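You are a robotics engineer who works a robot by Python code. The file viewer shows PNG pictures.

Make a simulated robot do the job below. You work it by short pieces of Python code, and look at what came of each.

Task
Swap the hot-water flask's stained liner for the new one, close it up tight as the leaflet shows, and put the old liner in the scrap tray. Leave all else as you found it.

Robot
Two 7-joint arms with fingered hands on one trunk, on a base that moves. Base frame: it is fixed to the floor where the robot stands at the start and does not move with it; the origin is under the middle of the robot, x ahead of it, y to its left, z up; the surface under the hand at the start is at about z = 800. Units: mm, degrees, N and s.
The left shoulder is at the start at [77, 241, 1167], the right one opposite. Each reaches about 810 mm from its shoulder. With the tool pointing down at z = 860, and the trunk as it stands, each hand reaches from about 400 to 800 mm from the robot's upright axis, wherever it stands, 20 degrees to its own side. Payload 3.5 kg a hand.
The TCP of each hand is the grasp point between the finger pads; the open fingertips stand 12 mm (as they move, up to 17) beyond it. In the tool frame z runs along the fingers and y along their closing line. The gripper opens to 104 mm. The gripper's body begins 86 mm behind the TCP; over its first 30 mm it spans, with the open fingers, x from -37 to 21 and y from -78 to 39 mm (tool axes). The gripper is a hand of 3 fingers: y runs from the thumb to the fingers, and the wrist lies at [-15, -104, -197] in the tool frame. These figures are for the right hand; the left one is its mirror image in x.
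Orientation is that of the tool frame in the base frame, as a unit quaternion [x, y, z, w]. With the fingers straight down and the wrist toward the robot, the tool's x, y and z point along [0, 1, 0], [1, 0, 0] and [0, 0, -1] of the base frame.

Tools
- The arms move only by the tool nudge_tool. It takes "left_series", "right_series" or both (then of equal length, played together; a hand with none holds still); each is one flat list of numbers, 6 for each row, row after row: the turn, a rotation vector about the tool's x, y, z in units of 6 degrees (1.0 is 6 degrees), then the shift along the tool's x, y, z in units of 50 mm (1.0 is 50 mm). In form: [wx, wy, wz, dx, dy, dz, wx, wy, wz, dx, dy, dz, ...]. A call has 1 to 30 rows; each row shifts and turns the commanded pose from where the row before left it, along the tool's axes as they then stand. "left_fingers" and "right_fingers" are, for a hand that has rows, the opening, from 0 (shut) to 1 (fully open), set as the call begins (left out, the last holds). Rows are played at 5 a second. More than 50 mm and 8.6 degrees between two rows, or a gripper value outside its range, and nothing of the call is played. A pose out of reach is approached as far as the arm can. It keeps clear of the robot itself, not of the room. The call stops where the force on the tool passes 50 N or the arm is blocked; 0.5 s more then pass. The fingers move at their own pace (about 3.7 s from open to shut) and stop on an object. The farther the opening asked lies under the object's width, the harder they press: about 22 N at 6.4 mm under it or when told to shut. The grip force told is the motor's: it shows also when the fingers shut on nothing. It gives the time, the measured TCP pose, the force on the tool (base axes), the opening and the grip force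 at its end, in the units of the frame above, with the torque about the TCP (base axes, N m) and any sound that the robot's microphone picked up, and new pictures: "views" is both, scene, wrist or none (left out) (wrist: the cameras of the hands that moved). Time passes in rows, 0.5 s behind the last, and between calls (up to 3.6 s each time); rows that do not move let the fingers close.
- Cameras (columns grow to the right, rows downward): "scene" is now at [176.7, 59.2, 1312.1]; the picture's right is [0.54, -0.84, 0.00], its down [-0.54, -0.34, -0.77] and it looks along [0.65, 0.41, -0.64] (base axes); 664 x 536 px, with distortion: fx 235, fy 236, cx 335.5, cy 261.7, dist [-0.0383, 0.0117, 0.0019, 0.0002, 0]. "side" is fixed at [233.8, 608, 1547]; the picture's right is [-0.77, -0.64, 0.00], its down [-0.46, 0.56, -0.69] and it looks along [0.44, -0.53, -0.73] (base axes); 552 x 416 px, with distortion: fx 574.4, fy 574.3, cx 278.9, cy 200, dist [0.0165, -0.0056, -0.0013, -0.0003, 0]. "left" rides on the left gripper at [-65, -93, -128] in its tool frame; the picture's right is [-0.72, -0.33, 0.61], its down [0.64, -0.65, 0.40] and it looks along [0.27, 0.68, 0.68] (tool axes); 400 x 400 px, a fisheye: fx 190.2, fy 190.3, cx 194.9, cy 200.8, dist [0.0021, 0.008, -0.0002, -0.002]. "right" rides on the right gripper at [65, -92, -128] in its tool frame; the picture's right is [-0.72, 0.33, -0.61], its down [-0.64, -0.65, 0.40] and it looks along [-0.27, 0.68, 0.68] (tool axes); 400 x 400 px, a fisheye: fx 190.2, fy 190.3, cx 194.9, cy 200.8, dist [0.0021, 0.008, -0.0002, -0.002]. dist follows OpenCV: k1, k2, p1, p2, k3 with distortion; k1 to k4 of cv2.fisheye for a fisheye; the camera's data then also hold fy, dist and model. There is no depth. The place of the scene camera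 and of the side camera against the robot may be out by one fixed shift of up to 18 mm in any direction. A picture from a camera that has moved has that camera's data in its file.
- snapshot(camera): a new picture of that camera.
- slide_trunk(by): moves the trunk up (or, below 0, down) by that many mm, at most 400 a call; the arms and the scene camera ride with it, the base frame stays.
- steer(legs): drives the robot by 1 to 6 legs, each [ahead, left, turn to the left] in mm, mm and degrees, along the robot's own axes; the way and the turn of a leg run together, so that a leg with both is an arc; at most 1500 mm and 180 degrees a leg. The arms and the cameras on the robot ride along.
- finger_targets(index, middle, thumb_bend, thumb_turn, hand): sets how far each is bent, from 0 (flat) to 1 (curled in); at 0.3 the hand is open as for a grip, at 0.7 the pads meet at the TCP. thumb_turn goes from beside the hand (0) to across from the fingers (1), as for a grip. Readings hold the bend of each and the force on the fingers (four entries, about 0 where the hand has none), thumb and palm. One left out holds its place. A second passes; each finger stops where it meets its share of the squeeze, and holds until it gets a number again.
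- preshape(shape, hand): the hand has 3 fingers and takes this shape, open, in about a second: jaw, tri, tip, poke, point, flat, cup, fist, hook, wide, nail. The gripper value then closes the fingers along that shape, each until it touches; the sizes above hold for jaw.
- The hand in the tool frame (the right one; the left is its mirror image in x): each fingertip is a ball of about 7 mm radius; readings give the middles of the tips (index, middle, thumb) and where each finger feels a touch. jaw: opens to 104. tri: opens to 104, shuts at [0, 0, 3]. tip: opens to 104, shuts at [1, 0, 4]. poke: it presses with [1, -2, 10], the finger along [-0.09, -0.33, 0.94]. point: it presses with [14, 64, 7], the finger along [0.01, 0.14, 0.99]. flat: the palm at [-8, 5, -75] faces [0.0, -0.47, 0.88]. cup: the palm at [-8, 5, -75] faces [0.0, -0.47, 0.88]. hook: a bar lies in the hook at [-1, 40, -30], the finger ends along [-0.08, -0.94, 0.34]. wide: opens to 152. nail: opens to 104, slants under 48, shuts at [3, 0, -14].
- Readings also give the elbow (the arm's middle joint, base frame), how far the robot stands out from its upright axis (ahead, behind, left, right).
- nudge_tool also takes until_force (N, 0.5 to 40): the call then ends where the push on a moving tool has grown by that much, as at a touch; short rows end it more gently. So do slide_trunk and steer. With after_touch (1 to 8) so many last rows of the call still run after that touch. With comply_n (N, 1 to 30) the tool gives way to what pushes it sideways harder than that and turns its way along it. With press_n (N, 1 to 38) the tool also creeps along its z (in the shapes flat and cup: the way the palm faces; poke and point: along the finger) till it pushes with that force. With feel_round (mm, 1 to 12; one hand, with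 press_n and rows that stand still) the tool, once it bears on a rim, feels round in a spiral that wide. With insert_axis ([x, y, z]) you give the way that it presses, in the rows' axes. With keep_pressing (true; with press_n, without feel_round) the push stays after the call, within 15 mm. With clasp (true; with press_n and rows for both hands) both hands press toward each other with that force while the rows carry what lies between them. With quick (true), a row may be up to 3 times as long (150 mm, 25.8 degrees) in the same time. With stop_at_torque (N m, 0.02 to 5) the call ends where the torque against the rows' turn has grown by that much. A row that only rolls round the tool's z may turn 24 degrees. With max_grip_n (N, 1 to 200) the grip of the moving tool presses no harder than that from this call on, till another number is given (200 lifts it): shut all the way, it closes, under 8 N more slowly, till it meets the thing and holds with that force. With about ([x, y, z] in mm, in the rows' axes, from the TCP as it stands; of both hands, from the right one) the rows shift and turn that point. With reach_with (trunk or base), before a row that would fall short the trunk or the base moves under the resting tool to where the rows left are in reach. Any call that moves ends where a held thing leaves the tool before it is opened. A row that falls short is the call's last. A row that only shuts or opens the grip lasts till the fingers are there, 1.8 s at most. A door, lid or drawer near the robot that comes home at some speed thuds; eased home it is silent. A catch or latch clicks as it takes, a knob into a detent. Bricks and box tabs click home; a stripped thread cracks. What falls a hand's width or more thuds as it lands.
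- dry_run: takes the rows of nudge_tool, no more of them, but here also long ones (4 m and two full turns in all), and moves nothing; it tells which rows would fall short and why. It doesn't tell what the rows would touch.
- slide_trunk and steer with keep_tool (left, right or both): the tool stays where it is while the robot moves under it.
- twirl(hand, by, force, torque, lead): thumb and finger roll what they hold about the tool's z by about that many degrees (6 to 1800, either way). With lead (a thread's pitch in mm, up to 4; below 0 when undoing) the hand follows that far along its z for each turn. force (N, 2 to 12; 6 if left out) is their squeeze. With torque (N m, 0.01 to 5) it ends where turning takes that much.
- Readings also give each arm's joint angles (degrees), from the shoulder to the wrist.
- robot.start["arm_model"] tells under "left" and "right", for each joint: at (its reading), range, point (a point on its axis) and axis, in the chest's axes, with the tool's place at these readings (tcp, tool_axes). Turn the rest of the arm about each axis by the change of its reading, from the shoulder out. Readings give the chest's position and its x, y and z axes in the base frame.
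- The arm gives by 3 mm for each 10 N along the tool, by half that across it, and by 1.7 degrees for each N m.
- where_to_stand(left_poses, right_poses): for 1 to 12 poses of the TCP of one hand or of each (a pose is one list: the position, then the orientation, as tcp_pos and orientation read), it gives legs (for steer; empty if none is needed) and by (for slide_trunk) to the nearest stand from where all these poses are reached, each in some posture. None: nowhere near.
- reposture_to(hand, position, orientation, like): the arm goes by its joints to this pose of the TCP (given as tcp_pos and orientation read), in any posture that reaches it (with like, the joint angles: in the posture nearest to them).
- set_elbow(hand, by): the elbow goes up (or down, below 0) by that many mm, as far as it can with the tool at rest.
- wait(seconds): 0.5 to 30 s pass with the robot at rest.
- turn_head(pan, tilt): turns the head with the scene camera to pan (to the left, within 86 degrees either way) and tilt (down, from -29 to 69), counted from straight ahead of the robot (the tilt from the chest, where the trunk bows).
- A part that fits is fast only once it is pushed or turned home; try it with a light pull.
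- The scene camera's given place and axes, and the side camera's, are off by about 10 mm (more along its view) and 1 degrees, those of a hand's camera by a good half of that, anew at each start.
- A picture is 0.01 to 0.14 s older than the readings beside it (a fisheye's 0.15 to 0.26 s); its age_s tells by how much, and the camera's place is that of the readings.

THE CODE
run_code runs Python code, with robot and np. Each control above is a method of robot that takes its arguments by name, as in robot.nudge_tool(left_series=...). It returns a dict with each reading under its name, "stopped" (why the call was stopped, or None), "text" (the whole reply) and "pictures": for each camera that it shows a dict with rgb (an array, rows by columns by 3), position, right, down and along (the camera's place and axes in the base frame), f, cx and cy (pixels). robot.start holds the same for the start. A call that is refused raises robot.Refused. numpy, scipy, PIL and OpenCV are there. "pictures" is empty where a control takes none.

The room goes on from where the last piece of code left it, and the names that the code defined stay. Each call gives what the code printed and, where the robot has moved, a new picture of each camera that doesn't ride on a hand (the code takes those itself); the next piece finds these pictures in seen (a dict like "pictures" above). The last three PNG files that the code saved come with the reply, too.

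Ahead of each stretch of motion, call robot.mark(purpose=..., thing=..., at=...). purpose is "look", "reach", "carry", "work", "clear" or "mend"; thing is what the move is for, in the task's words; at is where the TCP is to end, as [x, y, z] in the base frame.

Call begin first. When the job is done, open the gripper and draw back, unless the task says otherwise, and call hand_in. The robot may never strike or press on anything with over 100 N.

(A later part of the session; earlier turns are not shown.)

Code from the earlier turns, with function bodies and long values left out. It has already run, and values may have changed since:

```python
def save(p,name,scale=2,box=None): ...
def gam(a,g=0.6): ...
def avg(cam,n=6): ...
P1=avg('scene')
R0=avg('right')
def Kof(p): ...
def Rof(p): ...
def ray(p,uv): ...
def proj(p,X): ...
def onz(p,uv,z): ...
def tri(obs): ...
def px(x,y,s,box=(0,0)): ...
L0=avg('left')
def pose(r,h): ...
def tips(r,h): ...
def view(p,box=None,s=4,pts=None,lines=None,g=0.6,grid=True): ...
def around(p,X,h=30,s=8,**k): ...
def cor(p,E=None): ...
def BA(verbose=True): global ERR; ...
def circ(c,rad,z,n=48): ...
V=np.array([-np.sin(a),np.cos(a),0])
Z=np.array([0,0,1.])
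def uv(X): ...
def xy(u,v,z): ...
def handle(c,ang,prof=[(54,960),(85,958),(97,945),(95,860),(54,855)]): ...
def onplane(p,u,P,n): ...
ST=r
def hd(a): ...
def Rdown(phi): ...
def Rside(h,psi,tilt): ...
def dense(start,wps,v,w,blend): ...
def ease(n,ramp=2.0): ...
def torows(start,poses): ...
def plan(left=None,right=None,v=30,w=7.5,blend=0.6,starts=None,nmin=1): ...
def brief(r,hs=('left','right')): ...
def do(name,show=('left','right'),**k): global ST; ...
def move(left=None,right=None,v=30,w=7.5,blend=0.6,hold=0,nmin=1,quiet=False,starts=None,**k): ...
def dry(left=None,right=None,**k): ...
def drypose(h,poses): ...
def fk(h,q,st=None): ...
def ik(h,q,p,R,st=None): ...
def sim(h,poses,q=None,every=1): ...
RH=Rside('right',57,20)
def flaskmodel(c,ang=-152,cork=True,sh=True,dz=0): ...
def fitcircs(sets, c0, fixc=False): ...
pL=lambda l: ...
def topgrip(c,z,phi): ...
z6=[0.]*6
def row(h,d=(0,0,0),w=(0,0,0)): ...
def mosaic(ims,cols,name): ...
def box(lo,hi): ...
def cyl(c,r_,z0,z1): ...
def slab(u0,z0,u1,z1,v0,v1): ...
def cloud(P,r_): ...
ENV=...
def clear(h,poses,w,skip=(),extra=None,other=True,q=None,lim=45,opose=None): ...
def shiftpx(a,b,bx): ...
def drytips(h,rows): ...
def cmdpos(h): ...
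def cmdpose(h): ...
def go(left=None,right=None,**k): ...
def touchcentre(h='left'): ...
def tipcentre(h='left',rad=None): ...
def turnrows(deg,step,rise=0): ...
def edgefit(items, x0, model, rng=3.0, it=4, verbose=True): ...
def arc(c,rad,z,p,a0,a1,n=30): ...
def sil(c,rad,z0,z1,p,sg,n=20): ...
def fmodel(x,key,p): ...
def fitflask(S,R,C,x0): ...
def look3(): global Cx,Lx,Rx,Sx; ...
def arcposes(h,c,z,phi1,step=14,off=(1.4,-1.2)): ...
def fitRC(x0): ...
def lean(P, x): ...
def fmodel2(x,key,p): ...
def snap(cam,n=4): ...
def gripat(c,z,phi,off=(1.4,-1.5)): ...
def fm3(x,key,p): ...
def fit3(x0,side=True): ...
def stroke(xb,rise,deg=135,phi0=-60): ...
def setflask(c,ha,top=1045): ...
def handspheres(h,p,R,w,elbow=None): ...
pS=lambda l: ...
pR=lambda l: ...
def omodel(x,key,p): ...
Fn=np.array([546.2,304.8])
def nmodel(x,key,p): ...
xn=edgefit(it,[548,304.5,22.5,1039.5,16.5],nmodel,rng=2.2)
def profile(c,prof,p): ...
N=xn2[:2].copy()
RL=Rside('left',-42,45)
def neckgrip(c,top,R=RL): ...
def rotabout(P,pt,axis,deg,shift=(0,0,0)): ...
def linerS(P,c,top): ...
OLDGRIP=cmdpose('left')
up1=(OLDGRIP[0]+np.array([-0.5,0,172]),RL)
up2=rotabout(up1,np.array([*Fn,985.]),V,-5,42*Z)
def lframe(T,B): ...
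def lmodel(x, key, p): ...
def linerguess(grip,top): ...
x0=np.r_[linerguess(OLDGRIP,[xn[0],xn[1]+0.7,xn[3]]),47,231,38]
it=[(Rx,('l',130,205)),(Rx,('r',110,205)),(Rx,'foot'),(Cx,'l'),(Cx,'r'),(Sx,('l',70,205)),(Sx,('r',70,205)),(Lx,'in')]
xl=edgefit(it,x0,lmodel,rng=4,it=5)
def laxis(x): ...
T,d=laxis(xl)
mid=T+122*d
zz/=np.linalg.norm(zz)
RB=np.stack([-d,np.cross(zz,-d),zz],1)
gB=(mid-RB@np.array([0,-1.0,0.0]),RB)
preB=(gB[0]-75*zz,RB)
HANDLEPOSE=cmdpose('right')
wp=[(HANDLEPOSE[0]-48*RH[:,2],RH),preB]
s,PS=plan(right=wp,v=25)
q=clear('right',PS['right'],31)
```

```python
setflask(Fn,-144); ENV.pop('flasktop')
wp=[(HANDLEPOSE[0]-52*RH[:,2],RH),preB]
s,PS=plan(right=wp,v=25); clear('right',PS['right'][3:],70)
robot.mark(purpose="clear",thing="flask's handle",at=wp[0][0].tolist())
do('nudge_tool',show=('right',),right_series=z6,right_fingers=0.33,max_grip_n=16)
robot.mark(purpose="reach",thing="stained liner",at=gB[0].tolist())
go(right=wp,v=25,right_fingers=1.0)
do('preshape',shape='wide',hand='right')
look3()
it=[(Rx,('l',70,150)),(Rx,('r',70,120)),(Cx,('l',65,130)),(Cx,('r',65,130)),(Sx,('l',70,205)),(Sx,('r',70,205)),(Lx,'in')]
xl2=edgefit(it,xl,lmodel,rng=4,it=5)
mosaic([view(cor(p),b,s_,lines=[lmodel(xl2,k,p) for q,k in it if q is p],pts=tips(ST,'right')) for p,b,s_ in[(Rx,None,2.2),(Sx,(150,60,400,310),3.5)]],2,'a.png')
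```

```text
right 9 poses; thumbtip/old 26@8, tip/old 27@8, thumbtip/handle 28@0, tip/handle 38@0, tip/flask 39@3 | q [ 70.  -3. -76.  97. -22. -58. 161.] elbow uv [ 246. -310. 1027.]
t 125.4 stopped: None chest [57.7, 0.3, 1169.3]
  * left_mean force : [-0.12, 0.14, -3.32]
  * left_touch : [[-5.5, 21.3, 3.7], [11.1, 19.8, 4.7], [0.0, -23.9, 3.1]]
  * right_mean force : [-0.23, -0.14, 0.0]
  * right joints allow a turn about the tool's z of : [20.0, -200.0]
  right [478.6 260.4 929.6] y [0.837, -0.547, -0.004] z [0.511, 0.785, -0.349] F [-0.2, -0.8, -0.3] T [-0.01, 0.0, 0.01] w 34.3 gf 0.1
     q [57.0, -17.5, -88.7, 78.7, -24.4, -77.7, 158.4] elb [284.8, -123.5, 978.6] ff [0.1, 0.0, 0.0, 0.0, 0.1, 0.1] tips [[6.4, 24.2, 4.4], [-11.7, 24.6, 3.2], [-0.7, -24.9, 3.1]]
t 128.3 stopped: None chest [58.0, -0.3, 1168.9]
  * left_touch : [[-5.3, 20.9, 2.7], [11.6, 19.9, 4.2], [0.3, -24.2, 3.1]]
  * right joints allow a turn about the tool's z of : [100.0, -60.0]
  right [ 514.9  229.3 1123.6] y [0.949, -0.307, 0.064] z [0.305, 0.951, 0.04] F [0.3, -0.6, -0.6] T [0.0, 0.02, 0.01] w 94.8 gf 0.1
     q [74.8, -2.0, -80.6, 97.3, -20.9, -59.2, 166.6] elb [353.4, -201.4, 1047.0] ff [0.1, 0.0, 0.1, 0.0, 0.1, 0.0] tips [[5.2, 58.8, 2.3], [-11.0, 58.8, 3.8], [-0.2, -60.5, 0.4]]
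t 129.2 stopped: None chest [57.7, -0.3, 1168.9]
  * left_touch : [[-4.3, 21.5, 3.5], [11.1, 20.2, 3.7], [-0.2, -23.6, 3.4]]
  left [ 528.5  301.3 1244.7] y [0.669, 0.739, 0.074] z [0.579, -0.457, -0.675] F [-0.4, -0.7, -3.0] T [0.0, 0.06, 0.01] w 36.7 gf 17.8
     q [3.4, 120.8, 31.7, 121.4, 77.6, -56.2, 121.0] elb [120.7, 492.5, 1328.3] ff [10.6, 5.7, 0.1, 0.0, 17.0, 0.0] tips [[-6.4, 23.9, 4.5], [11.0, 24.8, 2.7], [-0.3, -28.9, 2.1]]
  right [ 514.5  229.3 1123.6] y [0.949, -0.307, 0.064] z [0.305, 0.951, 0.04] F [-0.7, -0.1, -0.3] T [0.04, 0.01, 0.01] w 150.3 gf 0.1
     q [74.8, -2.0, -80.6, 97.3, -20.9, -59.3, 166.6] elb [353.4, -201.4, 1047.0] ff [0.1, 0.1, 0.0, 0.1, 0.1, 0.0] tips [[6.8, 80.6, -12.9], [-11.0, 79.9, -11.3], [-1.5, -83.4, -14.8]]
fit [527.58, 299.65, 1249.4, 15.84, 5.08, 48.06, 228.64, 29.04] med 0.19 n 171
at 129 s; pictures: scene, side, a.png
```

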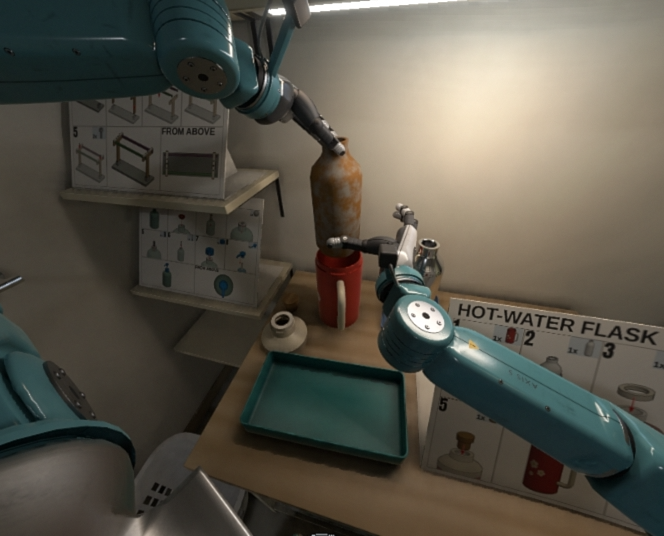

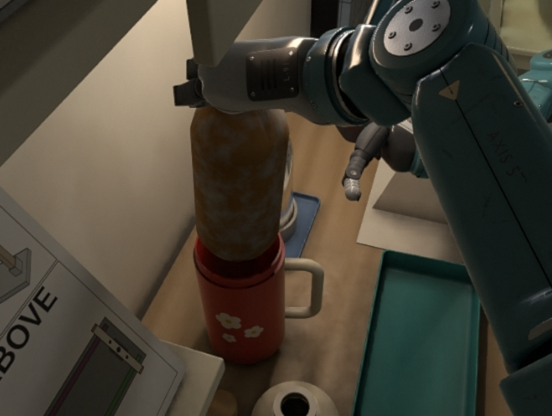

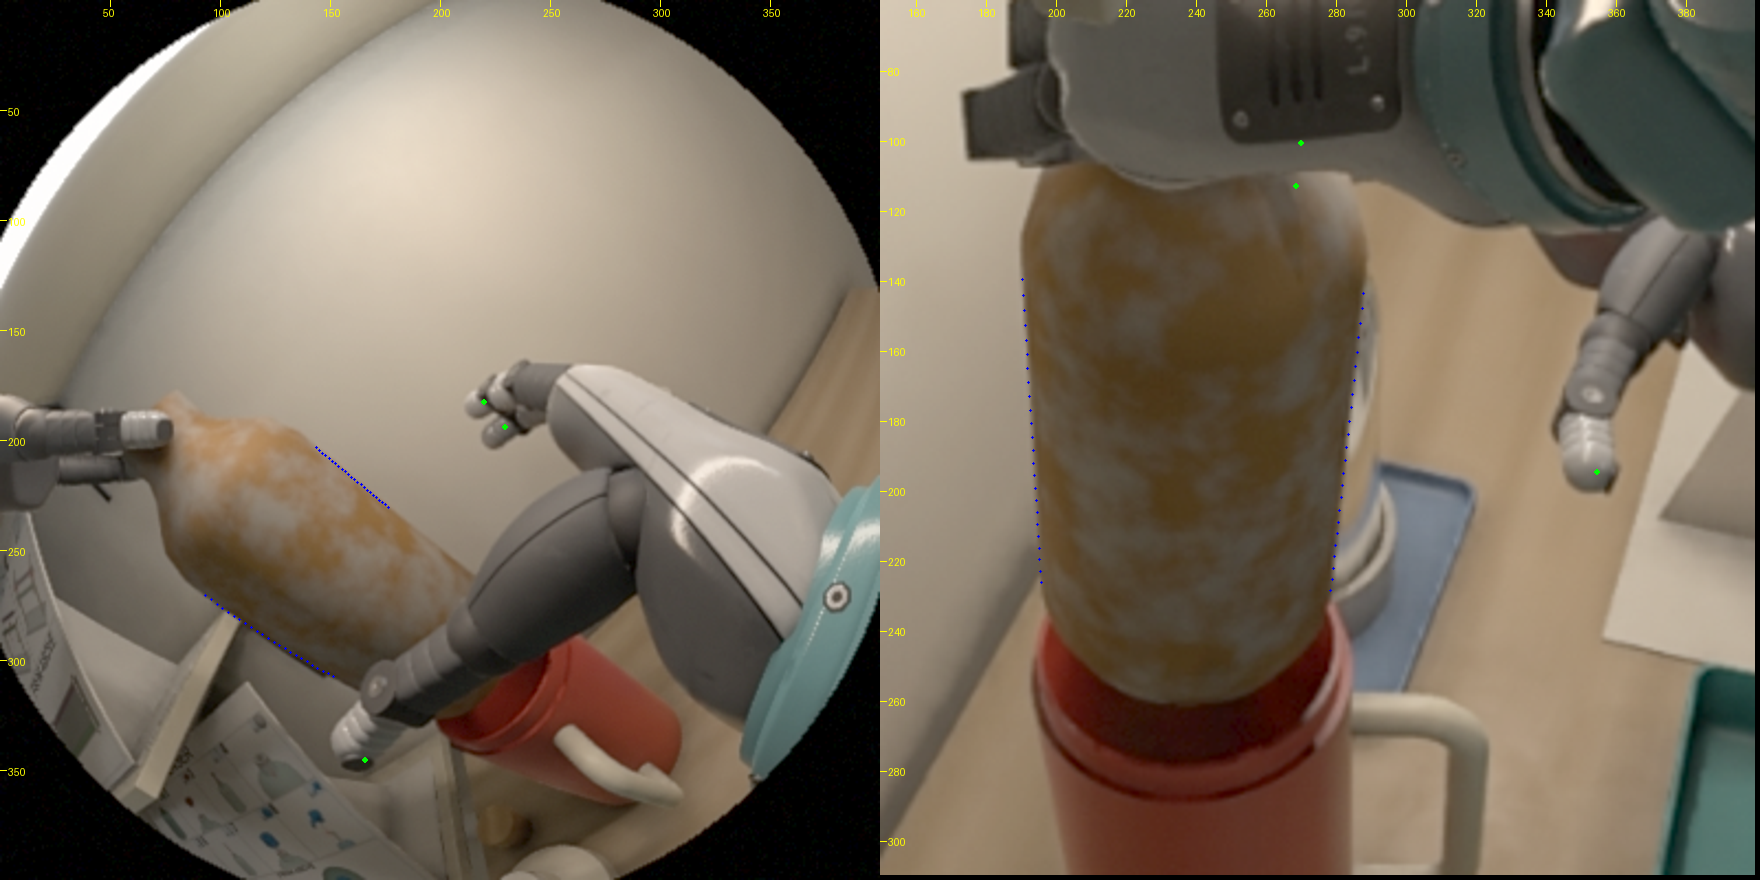

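```python
Ctray=Cx;Stray=Sx
T,d=laxis(xl2); mid=T+122*d
gB=(mid-RB@np.array([0,-1.5,-1.0]),RB)
go(right=[gB],v=20,right_fingers=0.76)
do('nudge_tool',right_series=z6*5,right_fingers=0,max_grip_n=20)
look3()
mosaic([view(cor(Rx),s=2.2),view(cor(Lx),s=2.2)],2,'a.png')
```

```text
t 131.0 stopped: None chest [56.7, -1.0, 1169.3]
  * left_touch : [[-4.7, 21.1, 2.5], [11.1, 19.5, 4.0], [0.5, -24.5, 2.5]]
  * right joints allow a turn about the tool's z of : [90.0, -40.0]
  right [ 538.4  303.1 1128.1] y [0.95, -0.306, 0.065] z [0.304, 0.952, 0.044] F [0.0, -0.8, -1.3] T [0.01, 0.01, 0.0] w 114.5 gf 0.1
     q [76.2, -16.8, -79.1, 74.0, -23.7, -51.0, 169.2] elb [339.4, -124.9, 1063.0] ff [0.0, 0.0, 0.1, 0.0, 0.0, 0.0] tips [[6.5, 64.0, 0.5], [-11.6, 64.8, 1.1], [0.3, -65.2, -1.6]]
t 133.2 stopped: None chest [56.7, -1.1, 1169.3]
  * left_mean force : [-0.04, 0.19, -3.33]
  * left_touch : [[-5.2, 21.1, 2.6], [11.3, 20.3, 4.4], [-0.7, -23.0, 2.7]]
  * right_mean force : [0.06, -0.28, 0.05]
  * right_touch : [[6.4, 43.9, -16.7], [-11.5, 45.4, 4.2], [0.2, -48.5, -9.9]]
  * right joints allow a turn about the tool's z of : [90.0, -40.0]
  left [ 528.6  301.4 1244.6] y [0.667, 0.742, 0.075] z [0.58, -0.452, -0.678] F [0.0, 0.7, -3.4] T [0.03, 0.02, 0.03] w 36.2 gf 18.0
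     q [3.2, 120.8, 31.6, 121.5, 77.2, -56.1, 121.3] elb [118.2, 492.2, 1331.5] ff [11.3, 5.9, 0.0, 0.0, 17.1, 0.1] tips [[-6.4, 23.9, 4.5], [11.8, 24.8, 4.3], [-0.3, -28.9, 2.1]]
  right [ 538.2  302.7 1128.1] y [0.95, -0.306, 0.065] z [0.304, 0.952, 0.044] F [0.1, -0.3, 0.0] T [0.05, -0.05, 0.0] w 92.9 gf 19.6
     q [76.2, -16.7, -79.1, 74.1, -23.7, -51.1, 169.2] elb [337.4, -129.2, 1061.3] ff [22.1, 6.5, 0.1, 0.1, 28.8, 0.0] tips [[6.5, 57.9, 2.8], [-10.6, 50.9, 4.2], [-1.4, -56.2, 2.2]]
at 133 s; pictures: scene, side, a.png
```

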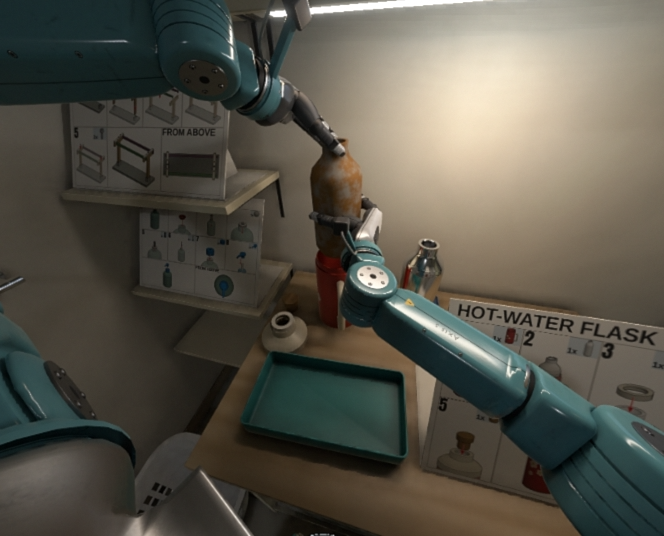

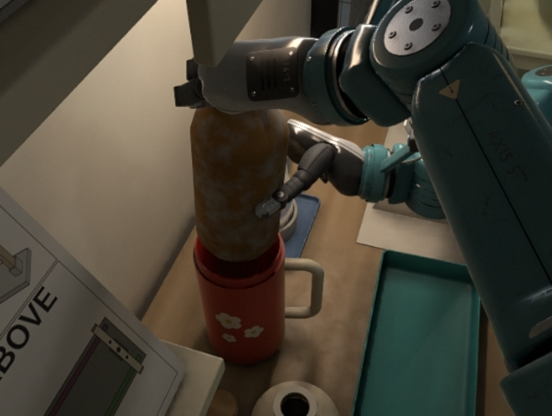

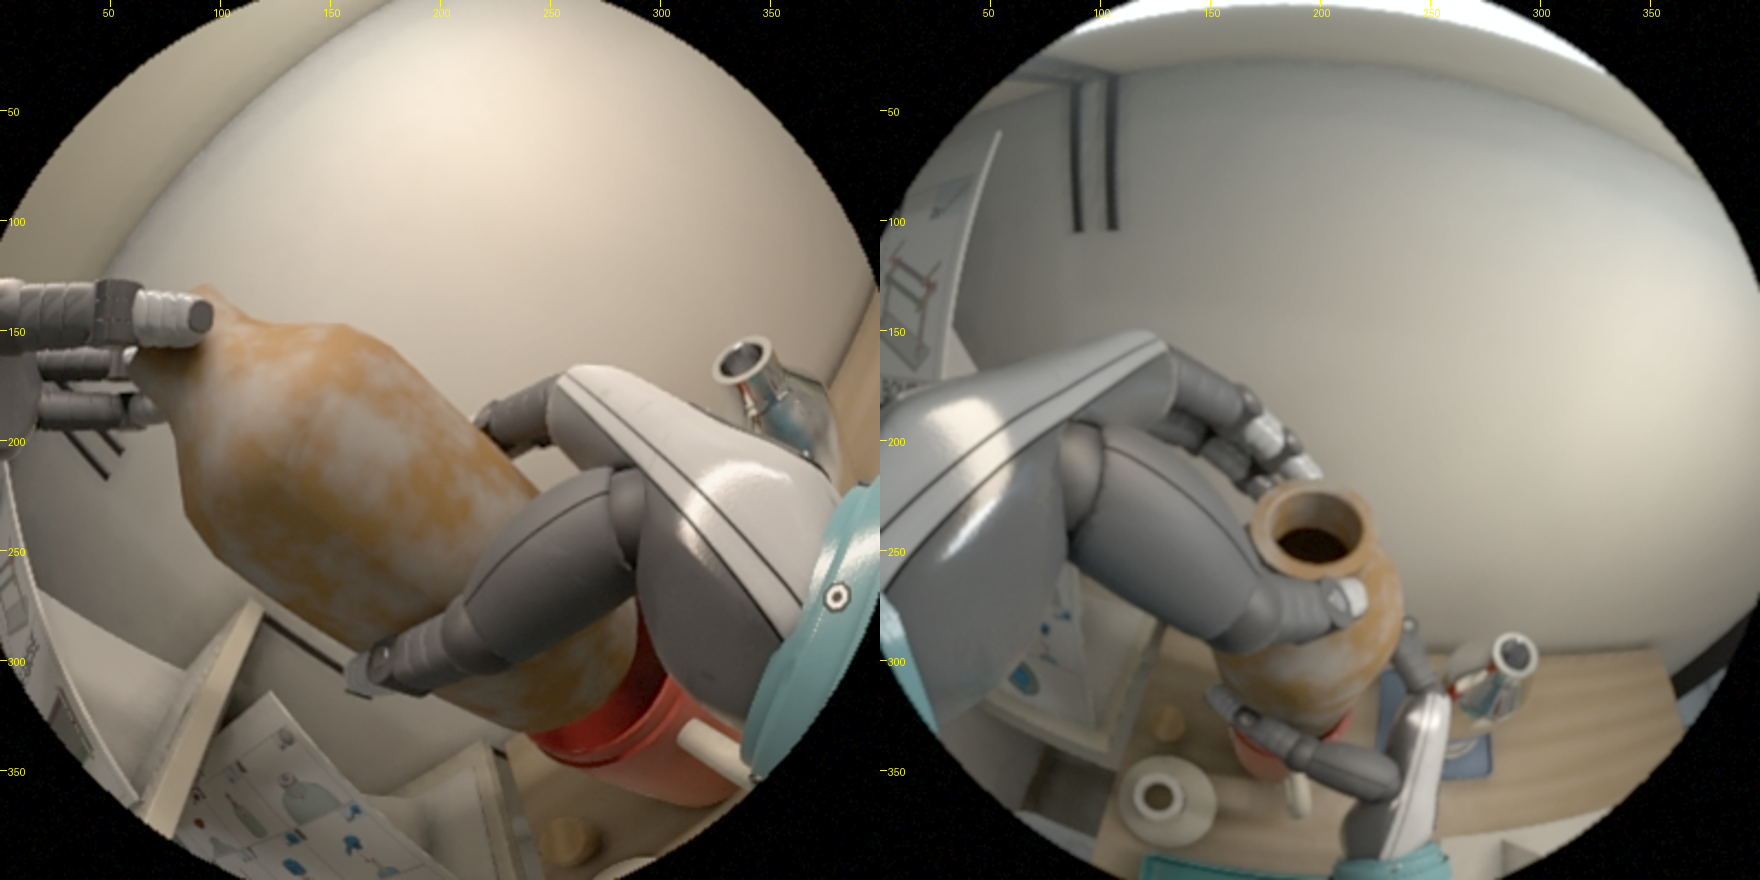

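```python
def tmodel(x,key,p):
    c=np.array([x[0],x[1],x[5]]); a=hd(x[2]); b=hd(x[2]+90); t=np.linspace(-1,1,25)[:,None]; k,f0,f1=key if isinstance(key,tuple) else (key,-.85,.85); t=np.linspace(f0,f1,25)[:,None]
    return {'far':c+a*x[3]+b*x[4]*t,'near':c-a*x[3]+b*x[4]*t,'left':c+b*x[4]+a*x[3]*t,'right':c-b*x[4]+a*x[3]*t}[k]
it=[(Ctray,k) for k in('far','left','right')]+[(Stray,('far',-.85,.25)),(Stray,('right',-.5,.8)),(Stray,('near',-.6,.2)),(P1,'far'),(P1,'left'),(L0,('far',-.85,.85)),(L0,'left'),(R0,('near',-.85,-.4)),(P1,'near'),(Ctray,'near')]
xt=edgefit(it,[328,186,24.3,73,149,842],tmodel,rng=3)
mosaic([view(cor(p),b,s_,lines=[tmodel(xt,k,p) for k in('far','near','left','right')]) for p,b,s_ in[(Ctray,(230,330,420,475),4.8),(Stray,(340,240,500,416),4)]],2,'a.png')
TC=np.array([xt[0],xt[1],0]); RT=Rdown(xt[2]); 
LOFF=np.array([7.5,-1.5,-2.5]); gT=(TC+(804+48.2+12)*Z-RT@LOFF,RT)
LSr=[((x_,-1.5,-2.5),48) for x_ in(-62,-30,0,30,62)]+[((100,-1.5,-2.5),26),((118,-1.5,-2.5),22)]
ENV.pop('old',None)
cl=cmdpose('left'); cr=cmdpose('right')
backL=(cl[0]-42*cl[1][:,2]-10*Z,cl[1])
wpR=[(xy(520,40,1130),Rside('right',80,12)),(xy(420,45,1060),Rside('right',100,55)),(gT[0]+75*Z,RT),gT]
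s,PS=plan(right=wpR,v=27); clear('right',PS['right'],93,extra=LSr,opose=(*backL,70)); dry(right=wpR)
clear('left',[backL],70,other=False); print(gT[0],uv(gT[0]))
```

```text
fit [328.3, 185.6, 24.16, 73.2, 147.56, 845.92] med 0.36 n 307
right 21 poses; held/o_thumbtip -4@3, held/flask 10@0, held/table 12@20, tip/tray 12@20, thumbtip/tray 14@20, held/tray 19@20, held/o_thumb 21@3, held/o_tip 28@0, finger/tray 32@20, thumb/tray 36@20, held/handle 43@2 | q [ 104.  -21. -113.  101.   52.  -74.  111.] elbow uv [ 283. -229. 1178.]
20 rows: every row is in reach
right fingertips at the last pose, as now bent (base frame): [[383.0, 208.0, 859.0], [384.0, 190.0, 858.0], [282.0, 155.0, 861.0]]
left 1 poses; palm/valance 39@0, ring/valance 42@0 | q [ 11. 116.  30. 122.  82. -61. 114.] elbow uv [ 277.  432. 1312.]
[332.7 179.4 861.7] [375.6  43.  861.7]
at 133 s; pictures: scene, side, a.png
```

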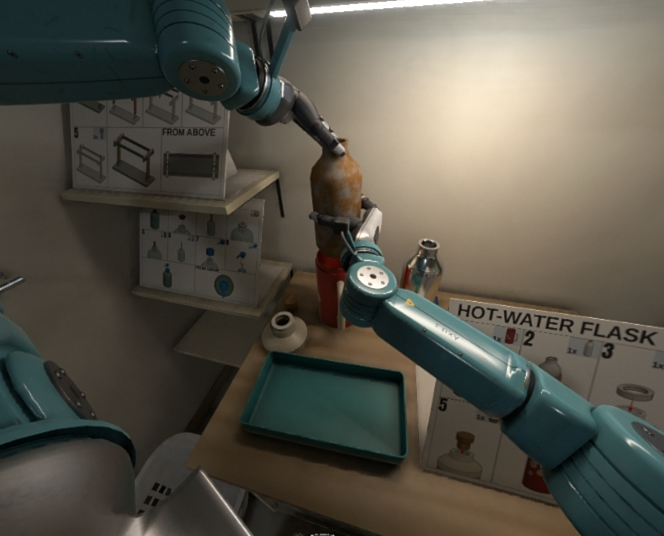

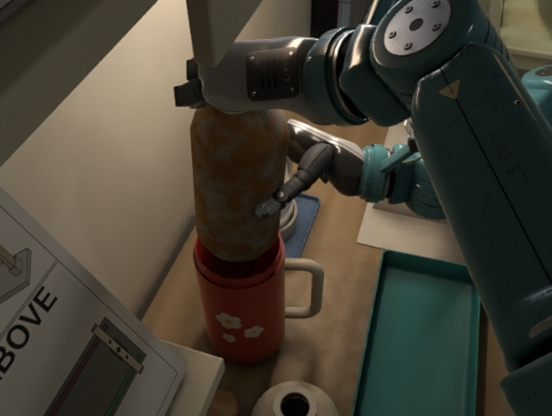

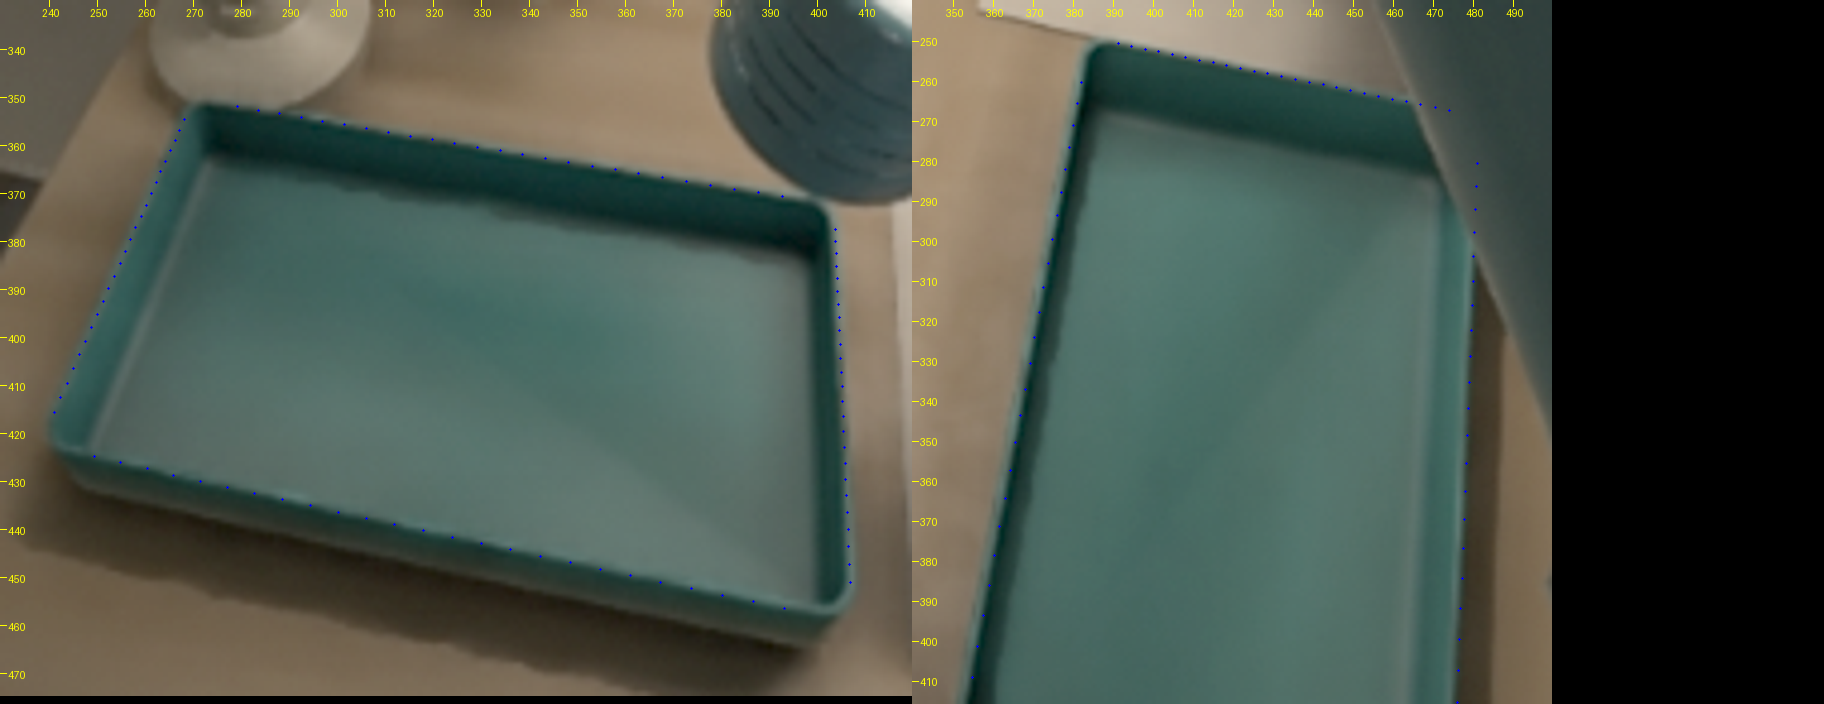

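```python
TRAY=np.array([TC+hd(xt[2])*a_*72+hd(xt[2]+90)*b_*146+844*Z for a_,b_ in[(1,-1),(1,1),(-1,1),(-1,-1)]])
ENV['tray']=cloud(np.concatenate([np.linspace(TRAY[i],TRAY[(i+1)%4],60) for i in range(4)]),1.5)
def seq(h,start,wps,**k): return plan(**{h:wps},starts={h:start},**k)[1][h]
def pad(A,B):
    n=max(len(A),len(B)); return A+[A[-1]]*(n-len(A)),B+[B[-1]]*(n-len(B))
def mutual(PL,PR,wl,wr,exL=(),exR=()):
    best=(1e9,)
    for i,(a_,b_) in enumerate(zip(PL,PR)):
        A=handspheres('left',*a_,wl)+[('heldL',a_[0]+a_[1]@np.array(c),r_) for c,r_ in exL]; B=handspheres('right',*b_,wr)+[('heldR',b_[0]+b_[1]@np.array(c),r_) for c,r_ in exR]
        m=min((np.linalg.norm(X-Y)-r1-r2,n1,n2) for n1,X,r1 in A for n2,Y,r2 in B)
        if m[0]<50: print('  row',i,round(m[0]),m[1:],end=';')
    print()
backL=(cl[0]-58*hd(-42)+12*Z,cl[1])
gN=neckgrip(N,1036.6-0.7); preN=(gN[0]-45*RL[:,2],RL)
wpR=[(xy(545,28,1130),Rside('right',76,6)),(xy(440,35,1075),Rside('right',96,48)),(gT[0]+80*Z,RT),gT]
PR=[cr]*2+seq('right',cr,wpR,v=28)
PL=seq('left',cl,[backL],v=22); PL+=[PL[-1]]*(10-len(PL)); PL+=seq('left',backL,[(xy(610,0,1150),RL),preN],v=28)
PL,PR=pad(PL,PR); print(len(PL)); mutual(PL,PR,70,93,exR=LSr)
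clear('right',PR,93,extra=LSr,other=False); clear('left',PL+[gN],70,other=False)
rowsL=torows(cl,PL); rowsR=torows(cr,PR)
print(robot.dry_run(left_series=rowsL,right_series=rowsR)['text'])
```

```text
24
  row 0 9 ('thumbtip', 'heldR');  row 1 12 ('thumbtip', 'heldR');  row 2 22 ('thumbtip', 'heldR');  row 3 29 ('thumbtip', 'heldR');  row 4 36 ('thumbtip', 'heldR');  row 5 41 ('thumbtip', 'heldR');  row 6 37 ('thumbtip', 'heldR');  row 7 30 ('thumbtip', 'heldR');  row 8 29 ('thumbtip', 'heldR');  row 9 39 ('thumbtip', 'heldR');
right 24 poses; held/flask 10@0, held/table 12@22, tip/tray 12@22, thumbtip/tray 14@22, held/tray 17@22, finger/tray 31@22, thumb/tray 35@22, held/handle 45@4 | q [ 104.  -21. -113.  101.   52.  -74.  111.] elbow uv [ 283. -230. 1178.]
left 25 poses; thumbtip/newneck 6@24, tip/newneck 13@24, tip/new 15@24, thumb/newneck 17@24, thumbtip/new 23@24, finger/newneck 27@24, knuckle/newneck 31@24, finger/new 35@24, palm/newneck 36@24, thumb/new 42@24, cam/valance 43@0 | q [-61. 147.  62. 102.  43. -61. 154.] elbow uv [ 450.  232. 1244.]
every row is in reach
left fingertips at the last pose, as now bent (base frame): [[657.0, 171.0, 1062.0], [648.0, 180.0, 1050.0], [617.0, 135.0, 1059.0]]
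right fingertips at the last pose, as now bent (base frame): [[383.0, 209.0, 859.0], [384.0, 191.0, 858.0], [282.0, 156.0, 860.0]]
at 133 s; pictures: scene, side
```

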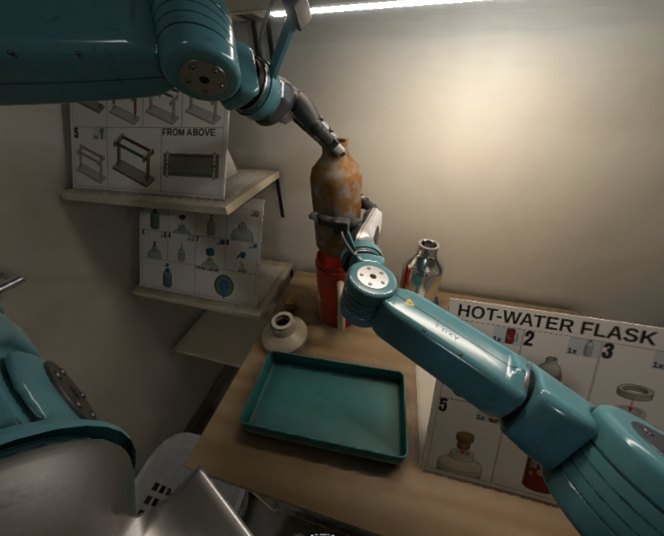

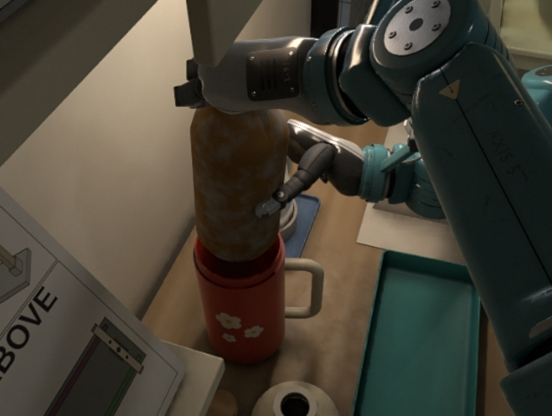

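```python
robot.mark(purpose="clear",thing="stained liner",at=backL[0].tolist())
do('nudge_tool',left_series=z6,left_fingers=0.67)
if ST['right_ft_force'][2]<-2 and ST['right_grip_width']>85:
    robot.mark(purpose="carry",thing="stained liner",at=(gT[0]-12*Z).tolist())
    do('nudge_tool',left_series=rowsL,right_series=rowsR)
    look3()
    mosaic([view(cor(Rx),s=2.2),view(cor(Cx),(200,250,480,500),3.2)],2,'a.png')
```

```text
t 134.6 stopped: None chest [56.7, -1.1, 1169.3]
  * left_mean force : [0.19, 0.35, -1.2]
  * right_mean force : [-0.16, -0.21, -0.02]
  * right_touch : [[6.9, 44.8, -16.1], [-12.3, 45.9, 4.0], [-1.1, -50.2, -8.7]]
  * left joints allow a turn about the tool's z of : [60.0, -120.0]
  left [ 527.6  301.2 1247.1] y [0.667, 0.741, 0.075] z [0.58, -0.455, -0.675] F [0.2, 0.5, -0.1] T [0.01, 0.01, -0.04] w 68.6 gf 0.3
     q [3.3, 120.7, 31.6, 121.5, 77.3, -56.1, 121.2] elb [118.2, 492.2, 1331.5] ff [0.0, 0.0, 0.0, 0.0, 0.0, 0.0] tips [[-5.9, 41.4, 4.2], [12.0, 42.1, 3.8], [-0.2, -43.3, 3.2]]
  right [ 538.4  303.7 1128. ] y [0.949, -0.307, 0.064] z [0.305, 0.951, 0.04] F [-0.5, -0.2, -0.2] T [0.0, -0.01, 0.01] w 91.5 gf 19.9
     q [76.2, -16.7, -79.1, 74.1, -23.7, -51.1, 169.2] elb [337.4, -129.2, 1061.3] ff [21.6, 6.2, 0.1, 0.0, 28.8, 0.1] tips [[5.2, 56.6, 3.1], [-11.6, 50.2, 4.0], [-1.4, -56.2, 2.2]]
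at 135 s; pictures: scene, side
```

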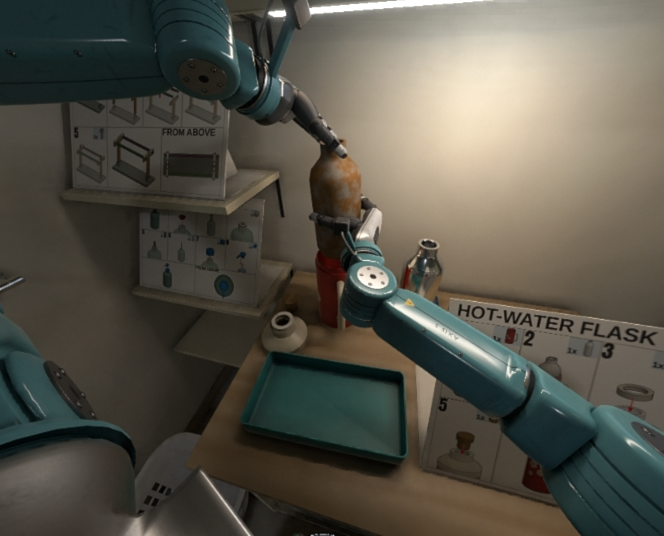

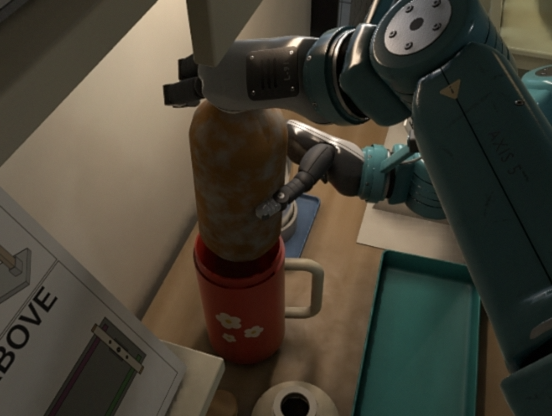

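```python
Rprev=Rx;Sprev=Sx
look3()
it=[(Rx,('l',70,120)),(Rx,('r',70,110)),(Cx,('l',65,110)),(Cx,('r',65,110)),(Sx,('l',70,205)),(Lx,'in')]
xl3=edgefit(it,xl2,lmodel,rng=4,it=5)
print(robot.snapshot(camera='right')['text'])
mosaic([view(cor(Rprev),s=2.2),view(cor(Rx),s=2.2),view(cor(Sprev),(150,60,400,310),3.5),view(cor(Sx),(150,60,400,310),3.5)],2,'a.png')
```

```text
code53:6: RuntimeWarning: invalid value encountered in sqrt
  T=x[:3]; d=np.array([x[3],x[4],0.]); d[2]=-np.sqrt(200**2-x[3]**2-x[4]**2); d/=200
fit [527.14, 303.8, 1247.95, 15.02, -1.98, 48.44, 228.64, 29.04] med 0.19 n 154
taken
at 135 s; pictures: scene, side, a.png
```

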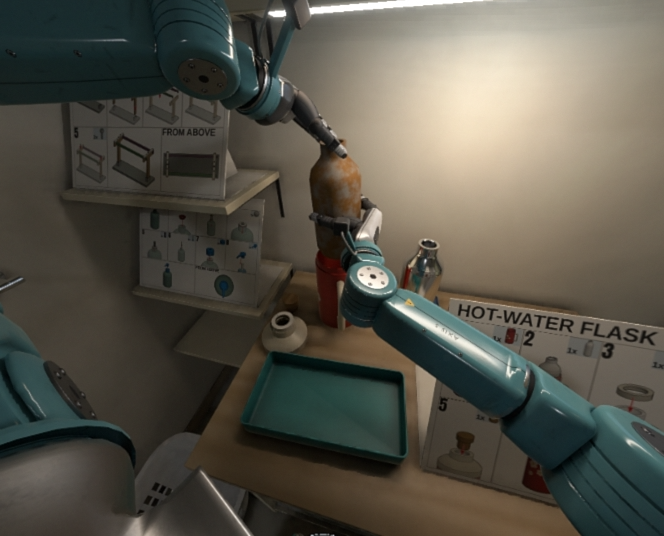

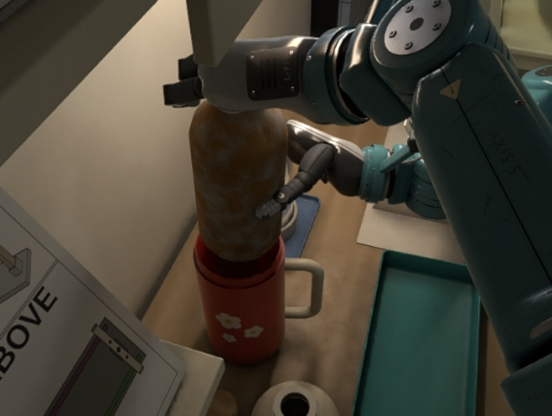

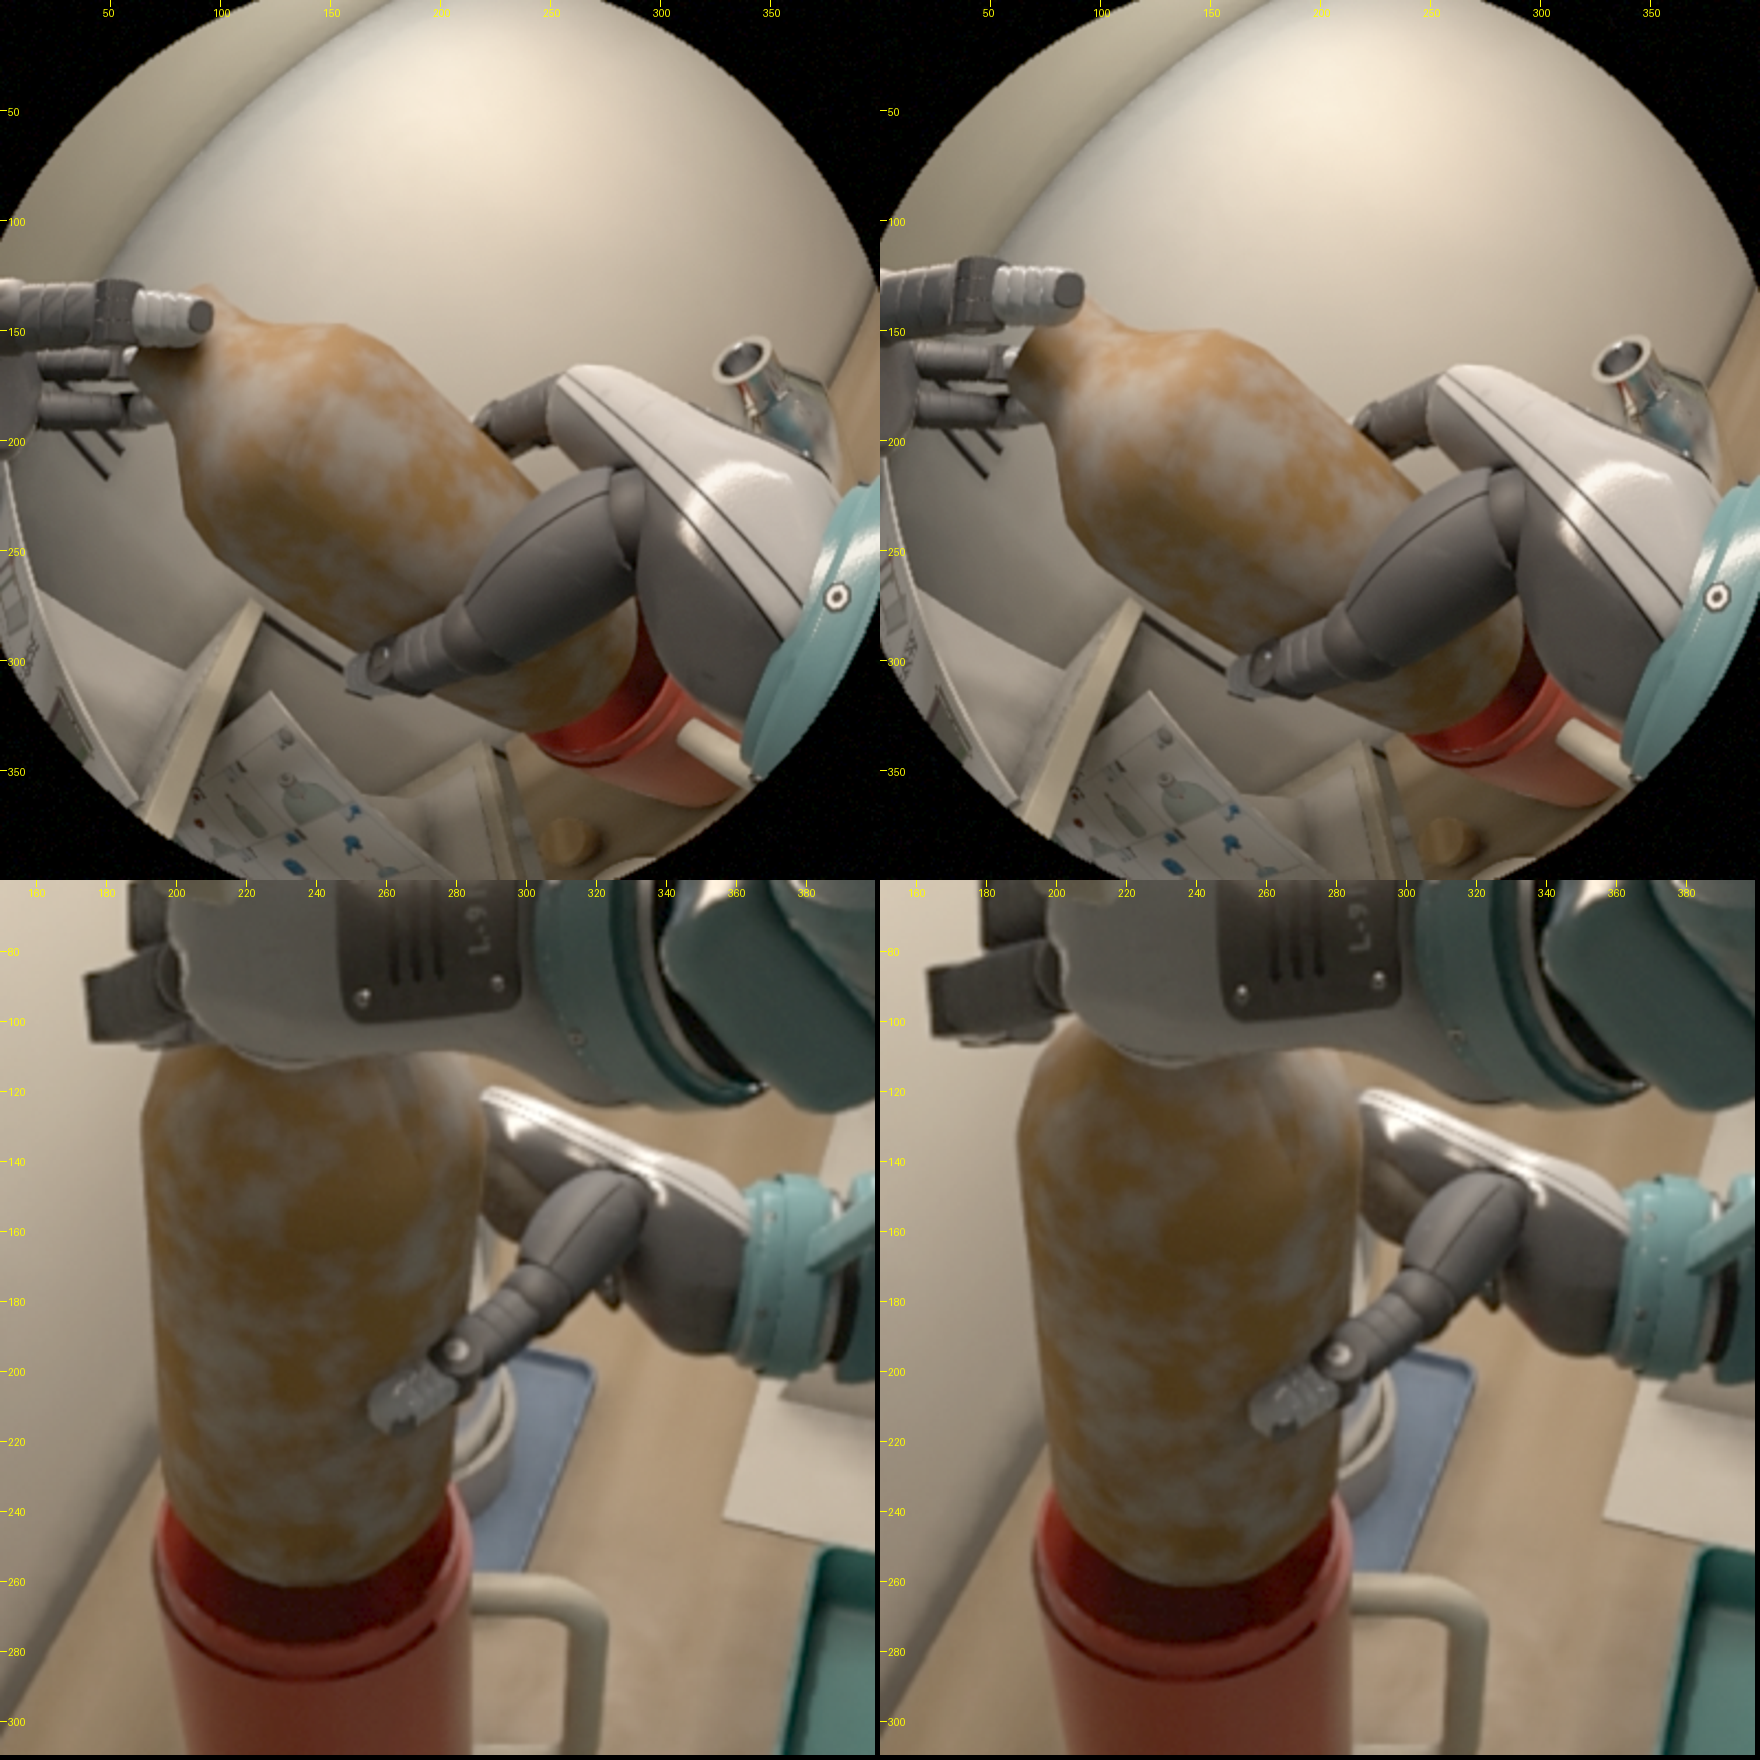

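```python
robot.mark(purpose="carry",thing="stained liner",at=(gT[0]-12*Z).tolist())
cl=cmdpose('left'); cr=cmdpose('right')
wpR=[(xy(545,28,1136),Rside('right',76,6)),(xy(440,35,1078),Rside('right',96,48)),(gT[0]+80*Z,RT),(gT[0]+6*Z,RT)]
PR=[cr]*2+seq('right',cr,wpR,v=28); PL,PR=pad(PL,PR)
do('nudge_tool',left_series=torows(cl,PL),right_series=torows(cr,PR))
look3()
mosaic([view(cor(Rx),s=2.2),view(cor(Cx),(200,250,480,500),3.2)],2,'a.png')
```

```text
t 139.8 stopped: None chest [56.9, 0.0, 1169.0]
  * right_touch : [[6.8, 44.4, -15.5], [-11.7, 45.2, 4.7], [1.6, -49.9, -8.7]]
  * left joints allow a turn about the tool's z of : [80.0, -40.0]
  * right joints allow a turn about the tool's z of : [20.0, -130.0]
  left [ 635.1  157.9 1061.3] y [0.668, 0.744, -0.002] z [0.527, -0.475, -0.705] F [0.0, 0.3, 0.0] T [-0.01, 0.01, 0.03] w 68.7 gf 0.1
     q [-53.4, 142.2, 59.3, 109.6, 46.4, -61.7, 153.3] elb [309.7, 405.9, 1271.6] ff [0.0, 0.0, 0.0, 0.1, 0.0, 0.0] tips [[-5.9, 41.4, 4.2], [10.6, 41.6, 4.3], [-0.2, -43.3, 3.2]]
  right [332.4 180.1 867.5] y [0.913, 0.408, 0.002] z [0.001, 0.002, -1.0] F [0.5, -0.2, -3.3] T [0.0, 0.01, 0.0] w 92.5 gf 20.2
     q [78.1, -14.2, -96.5, 101.2, 32.6, -93.4, 89.9] elb [343.4, -137.9, 1061.9] ff [19.0, 5.9, 0.1, 0.0, 25.9, 0.0] tips [[5.2, 56.6, 3.1], [-10.8, 50.5, 5.7], [0.8, -56.1, 2.5]]
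at 140 s; pictures: scene, side, a.png
```

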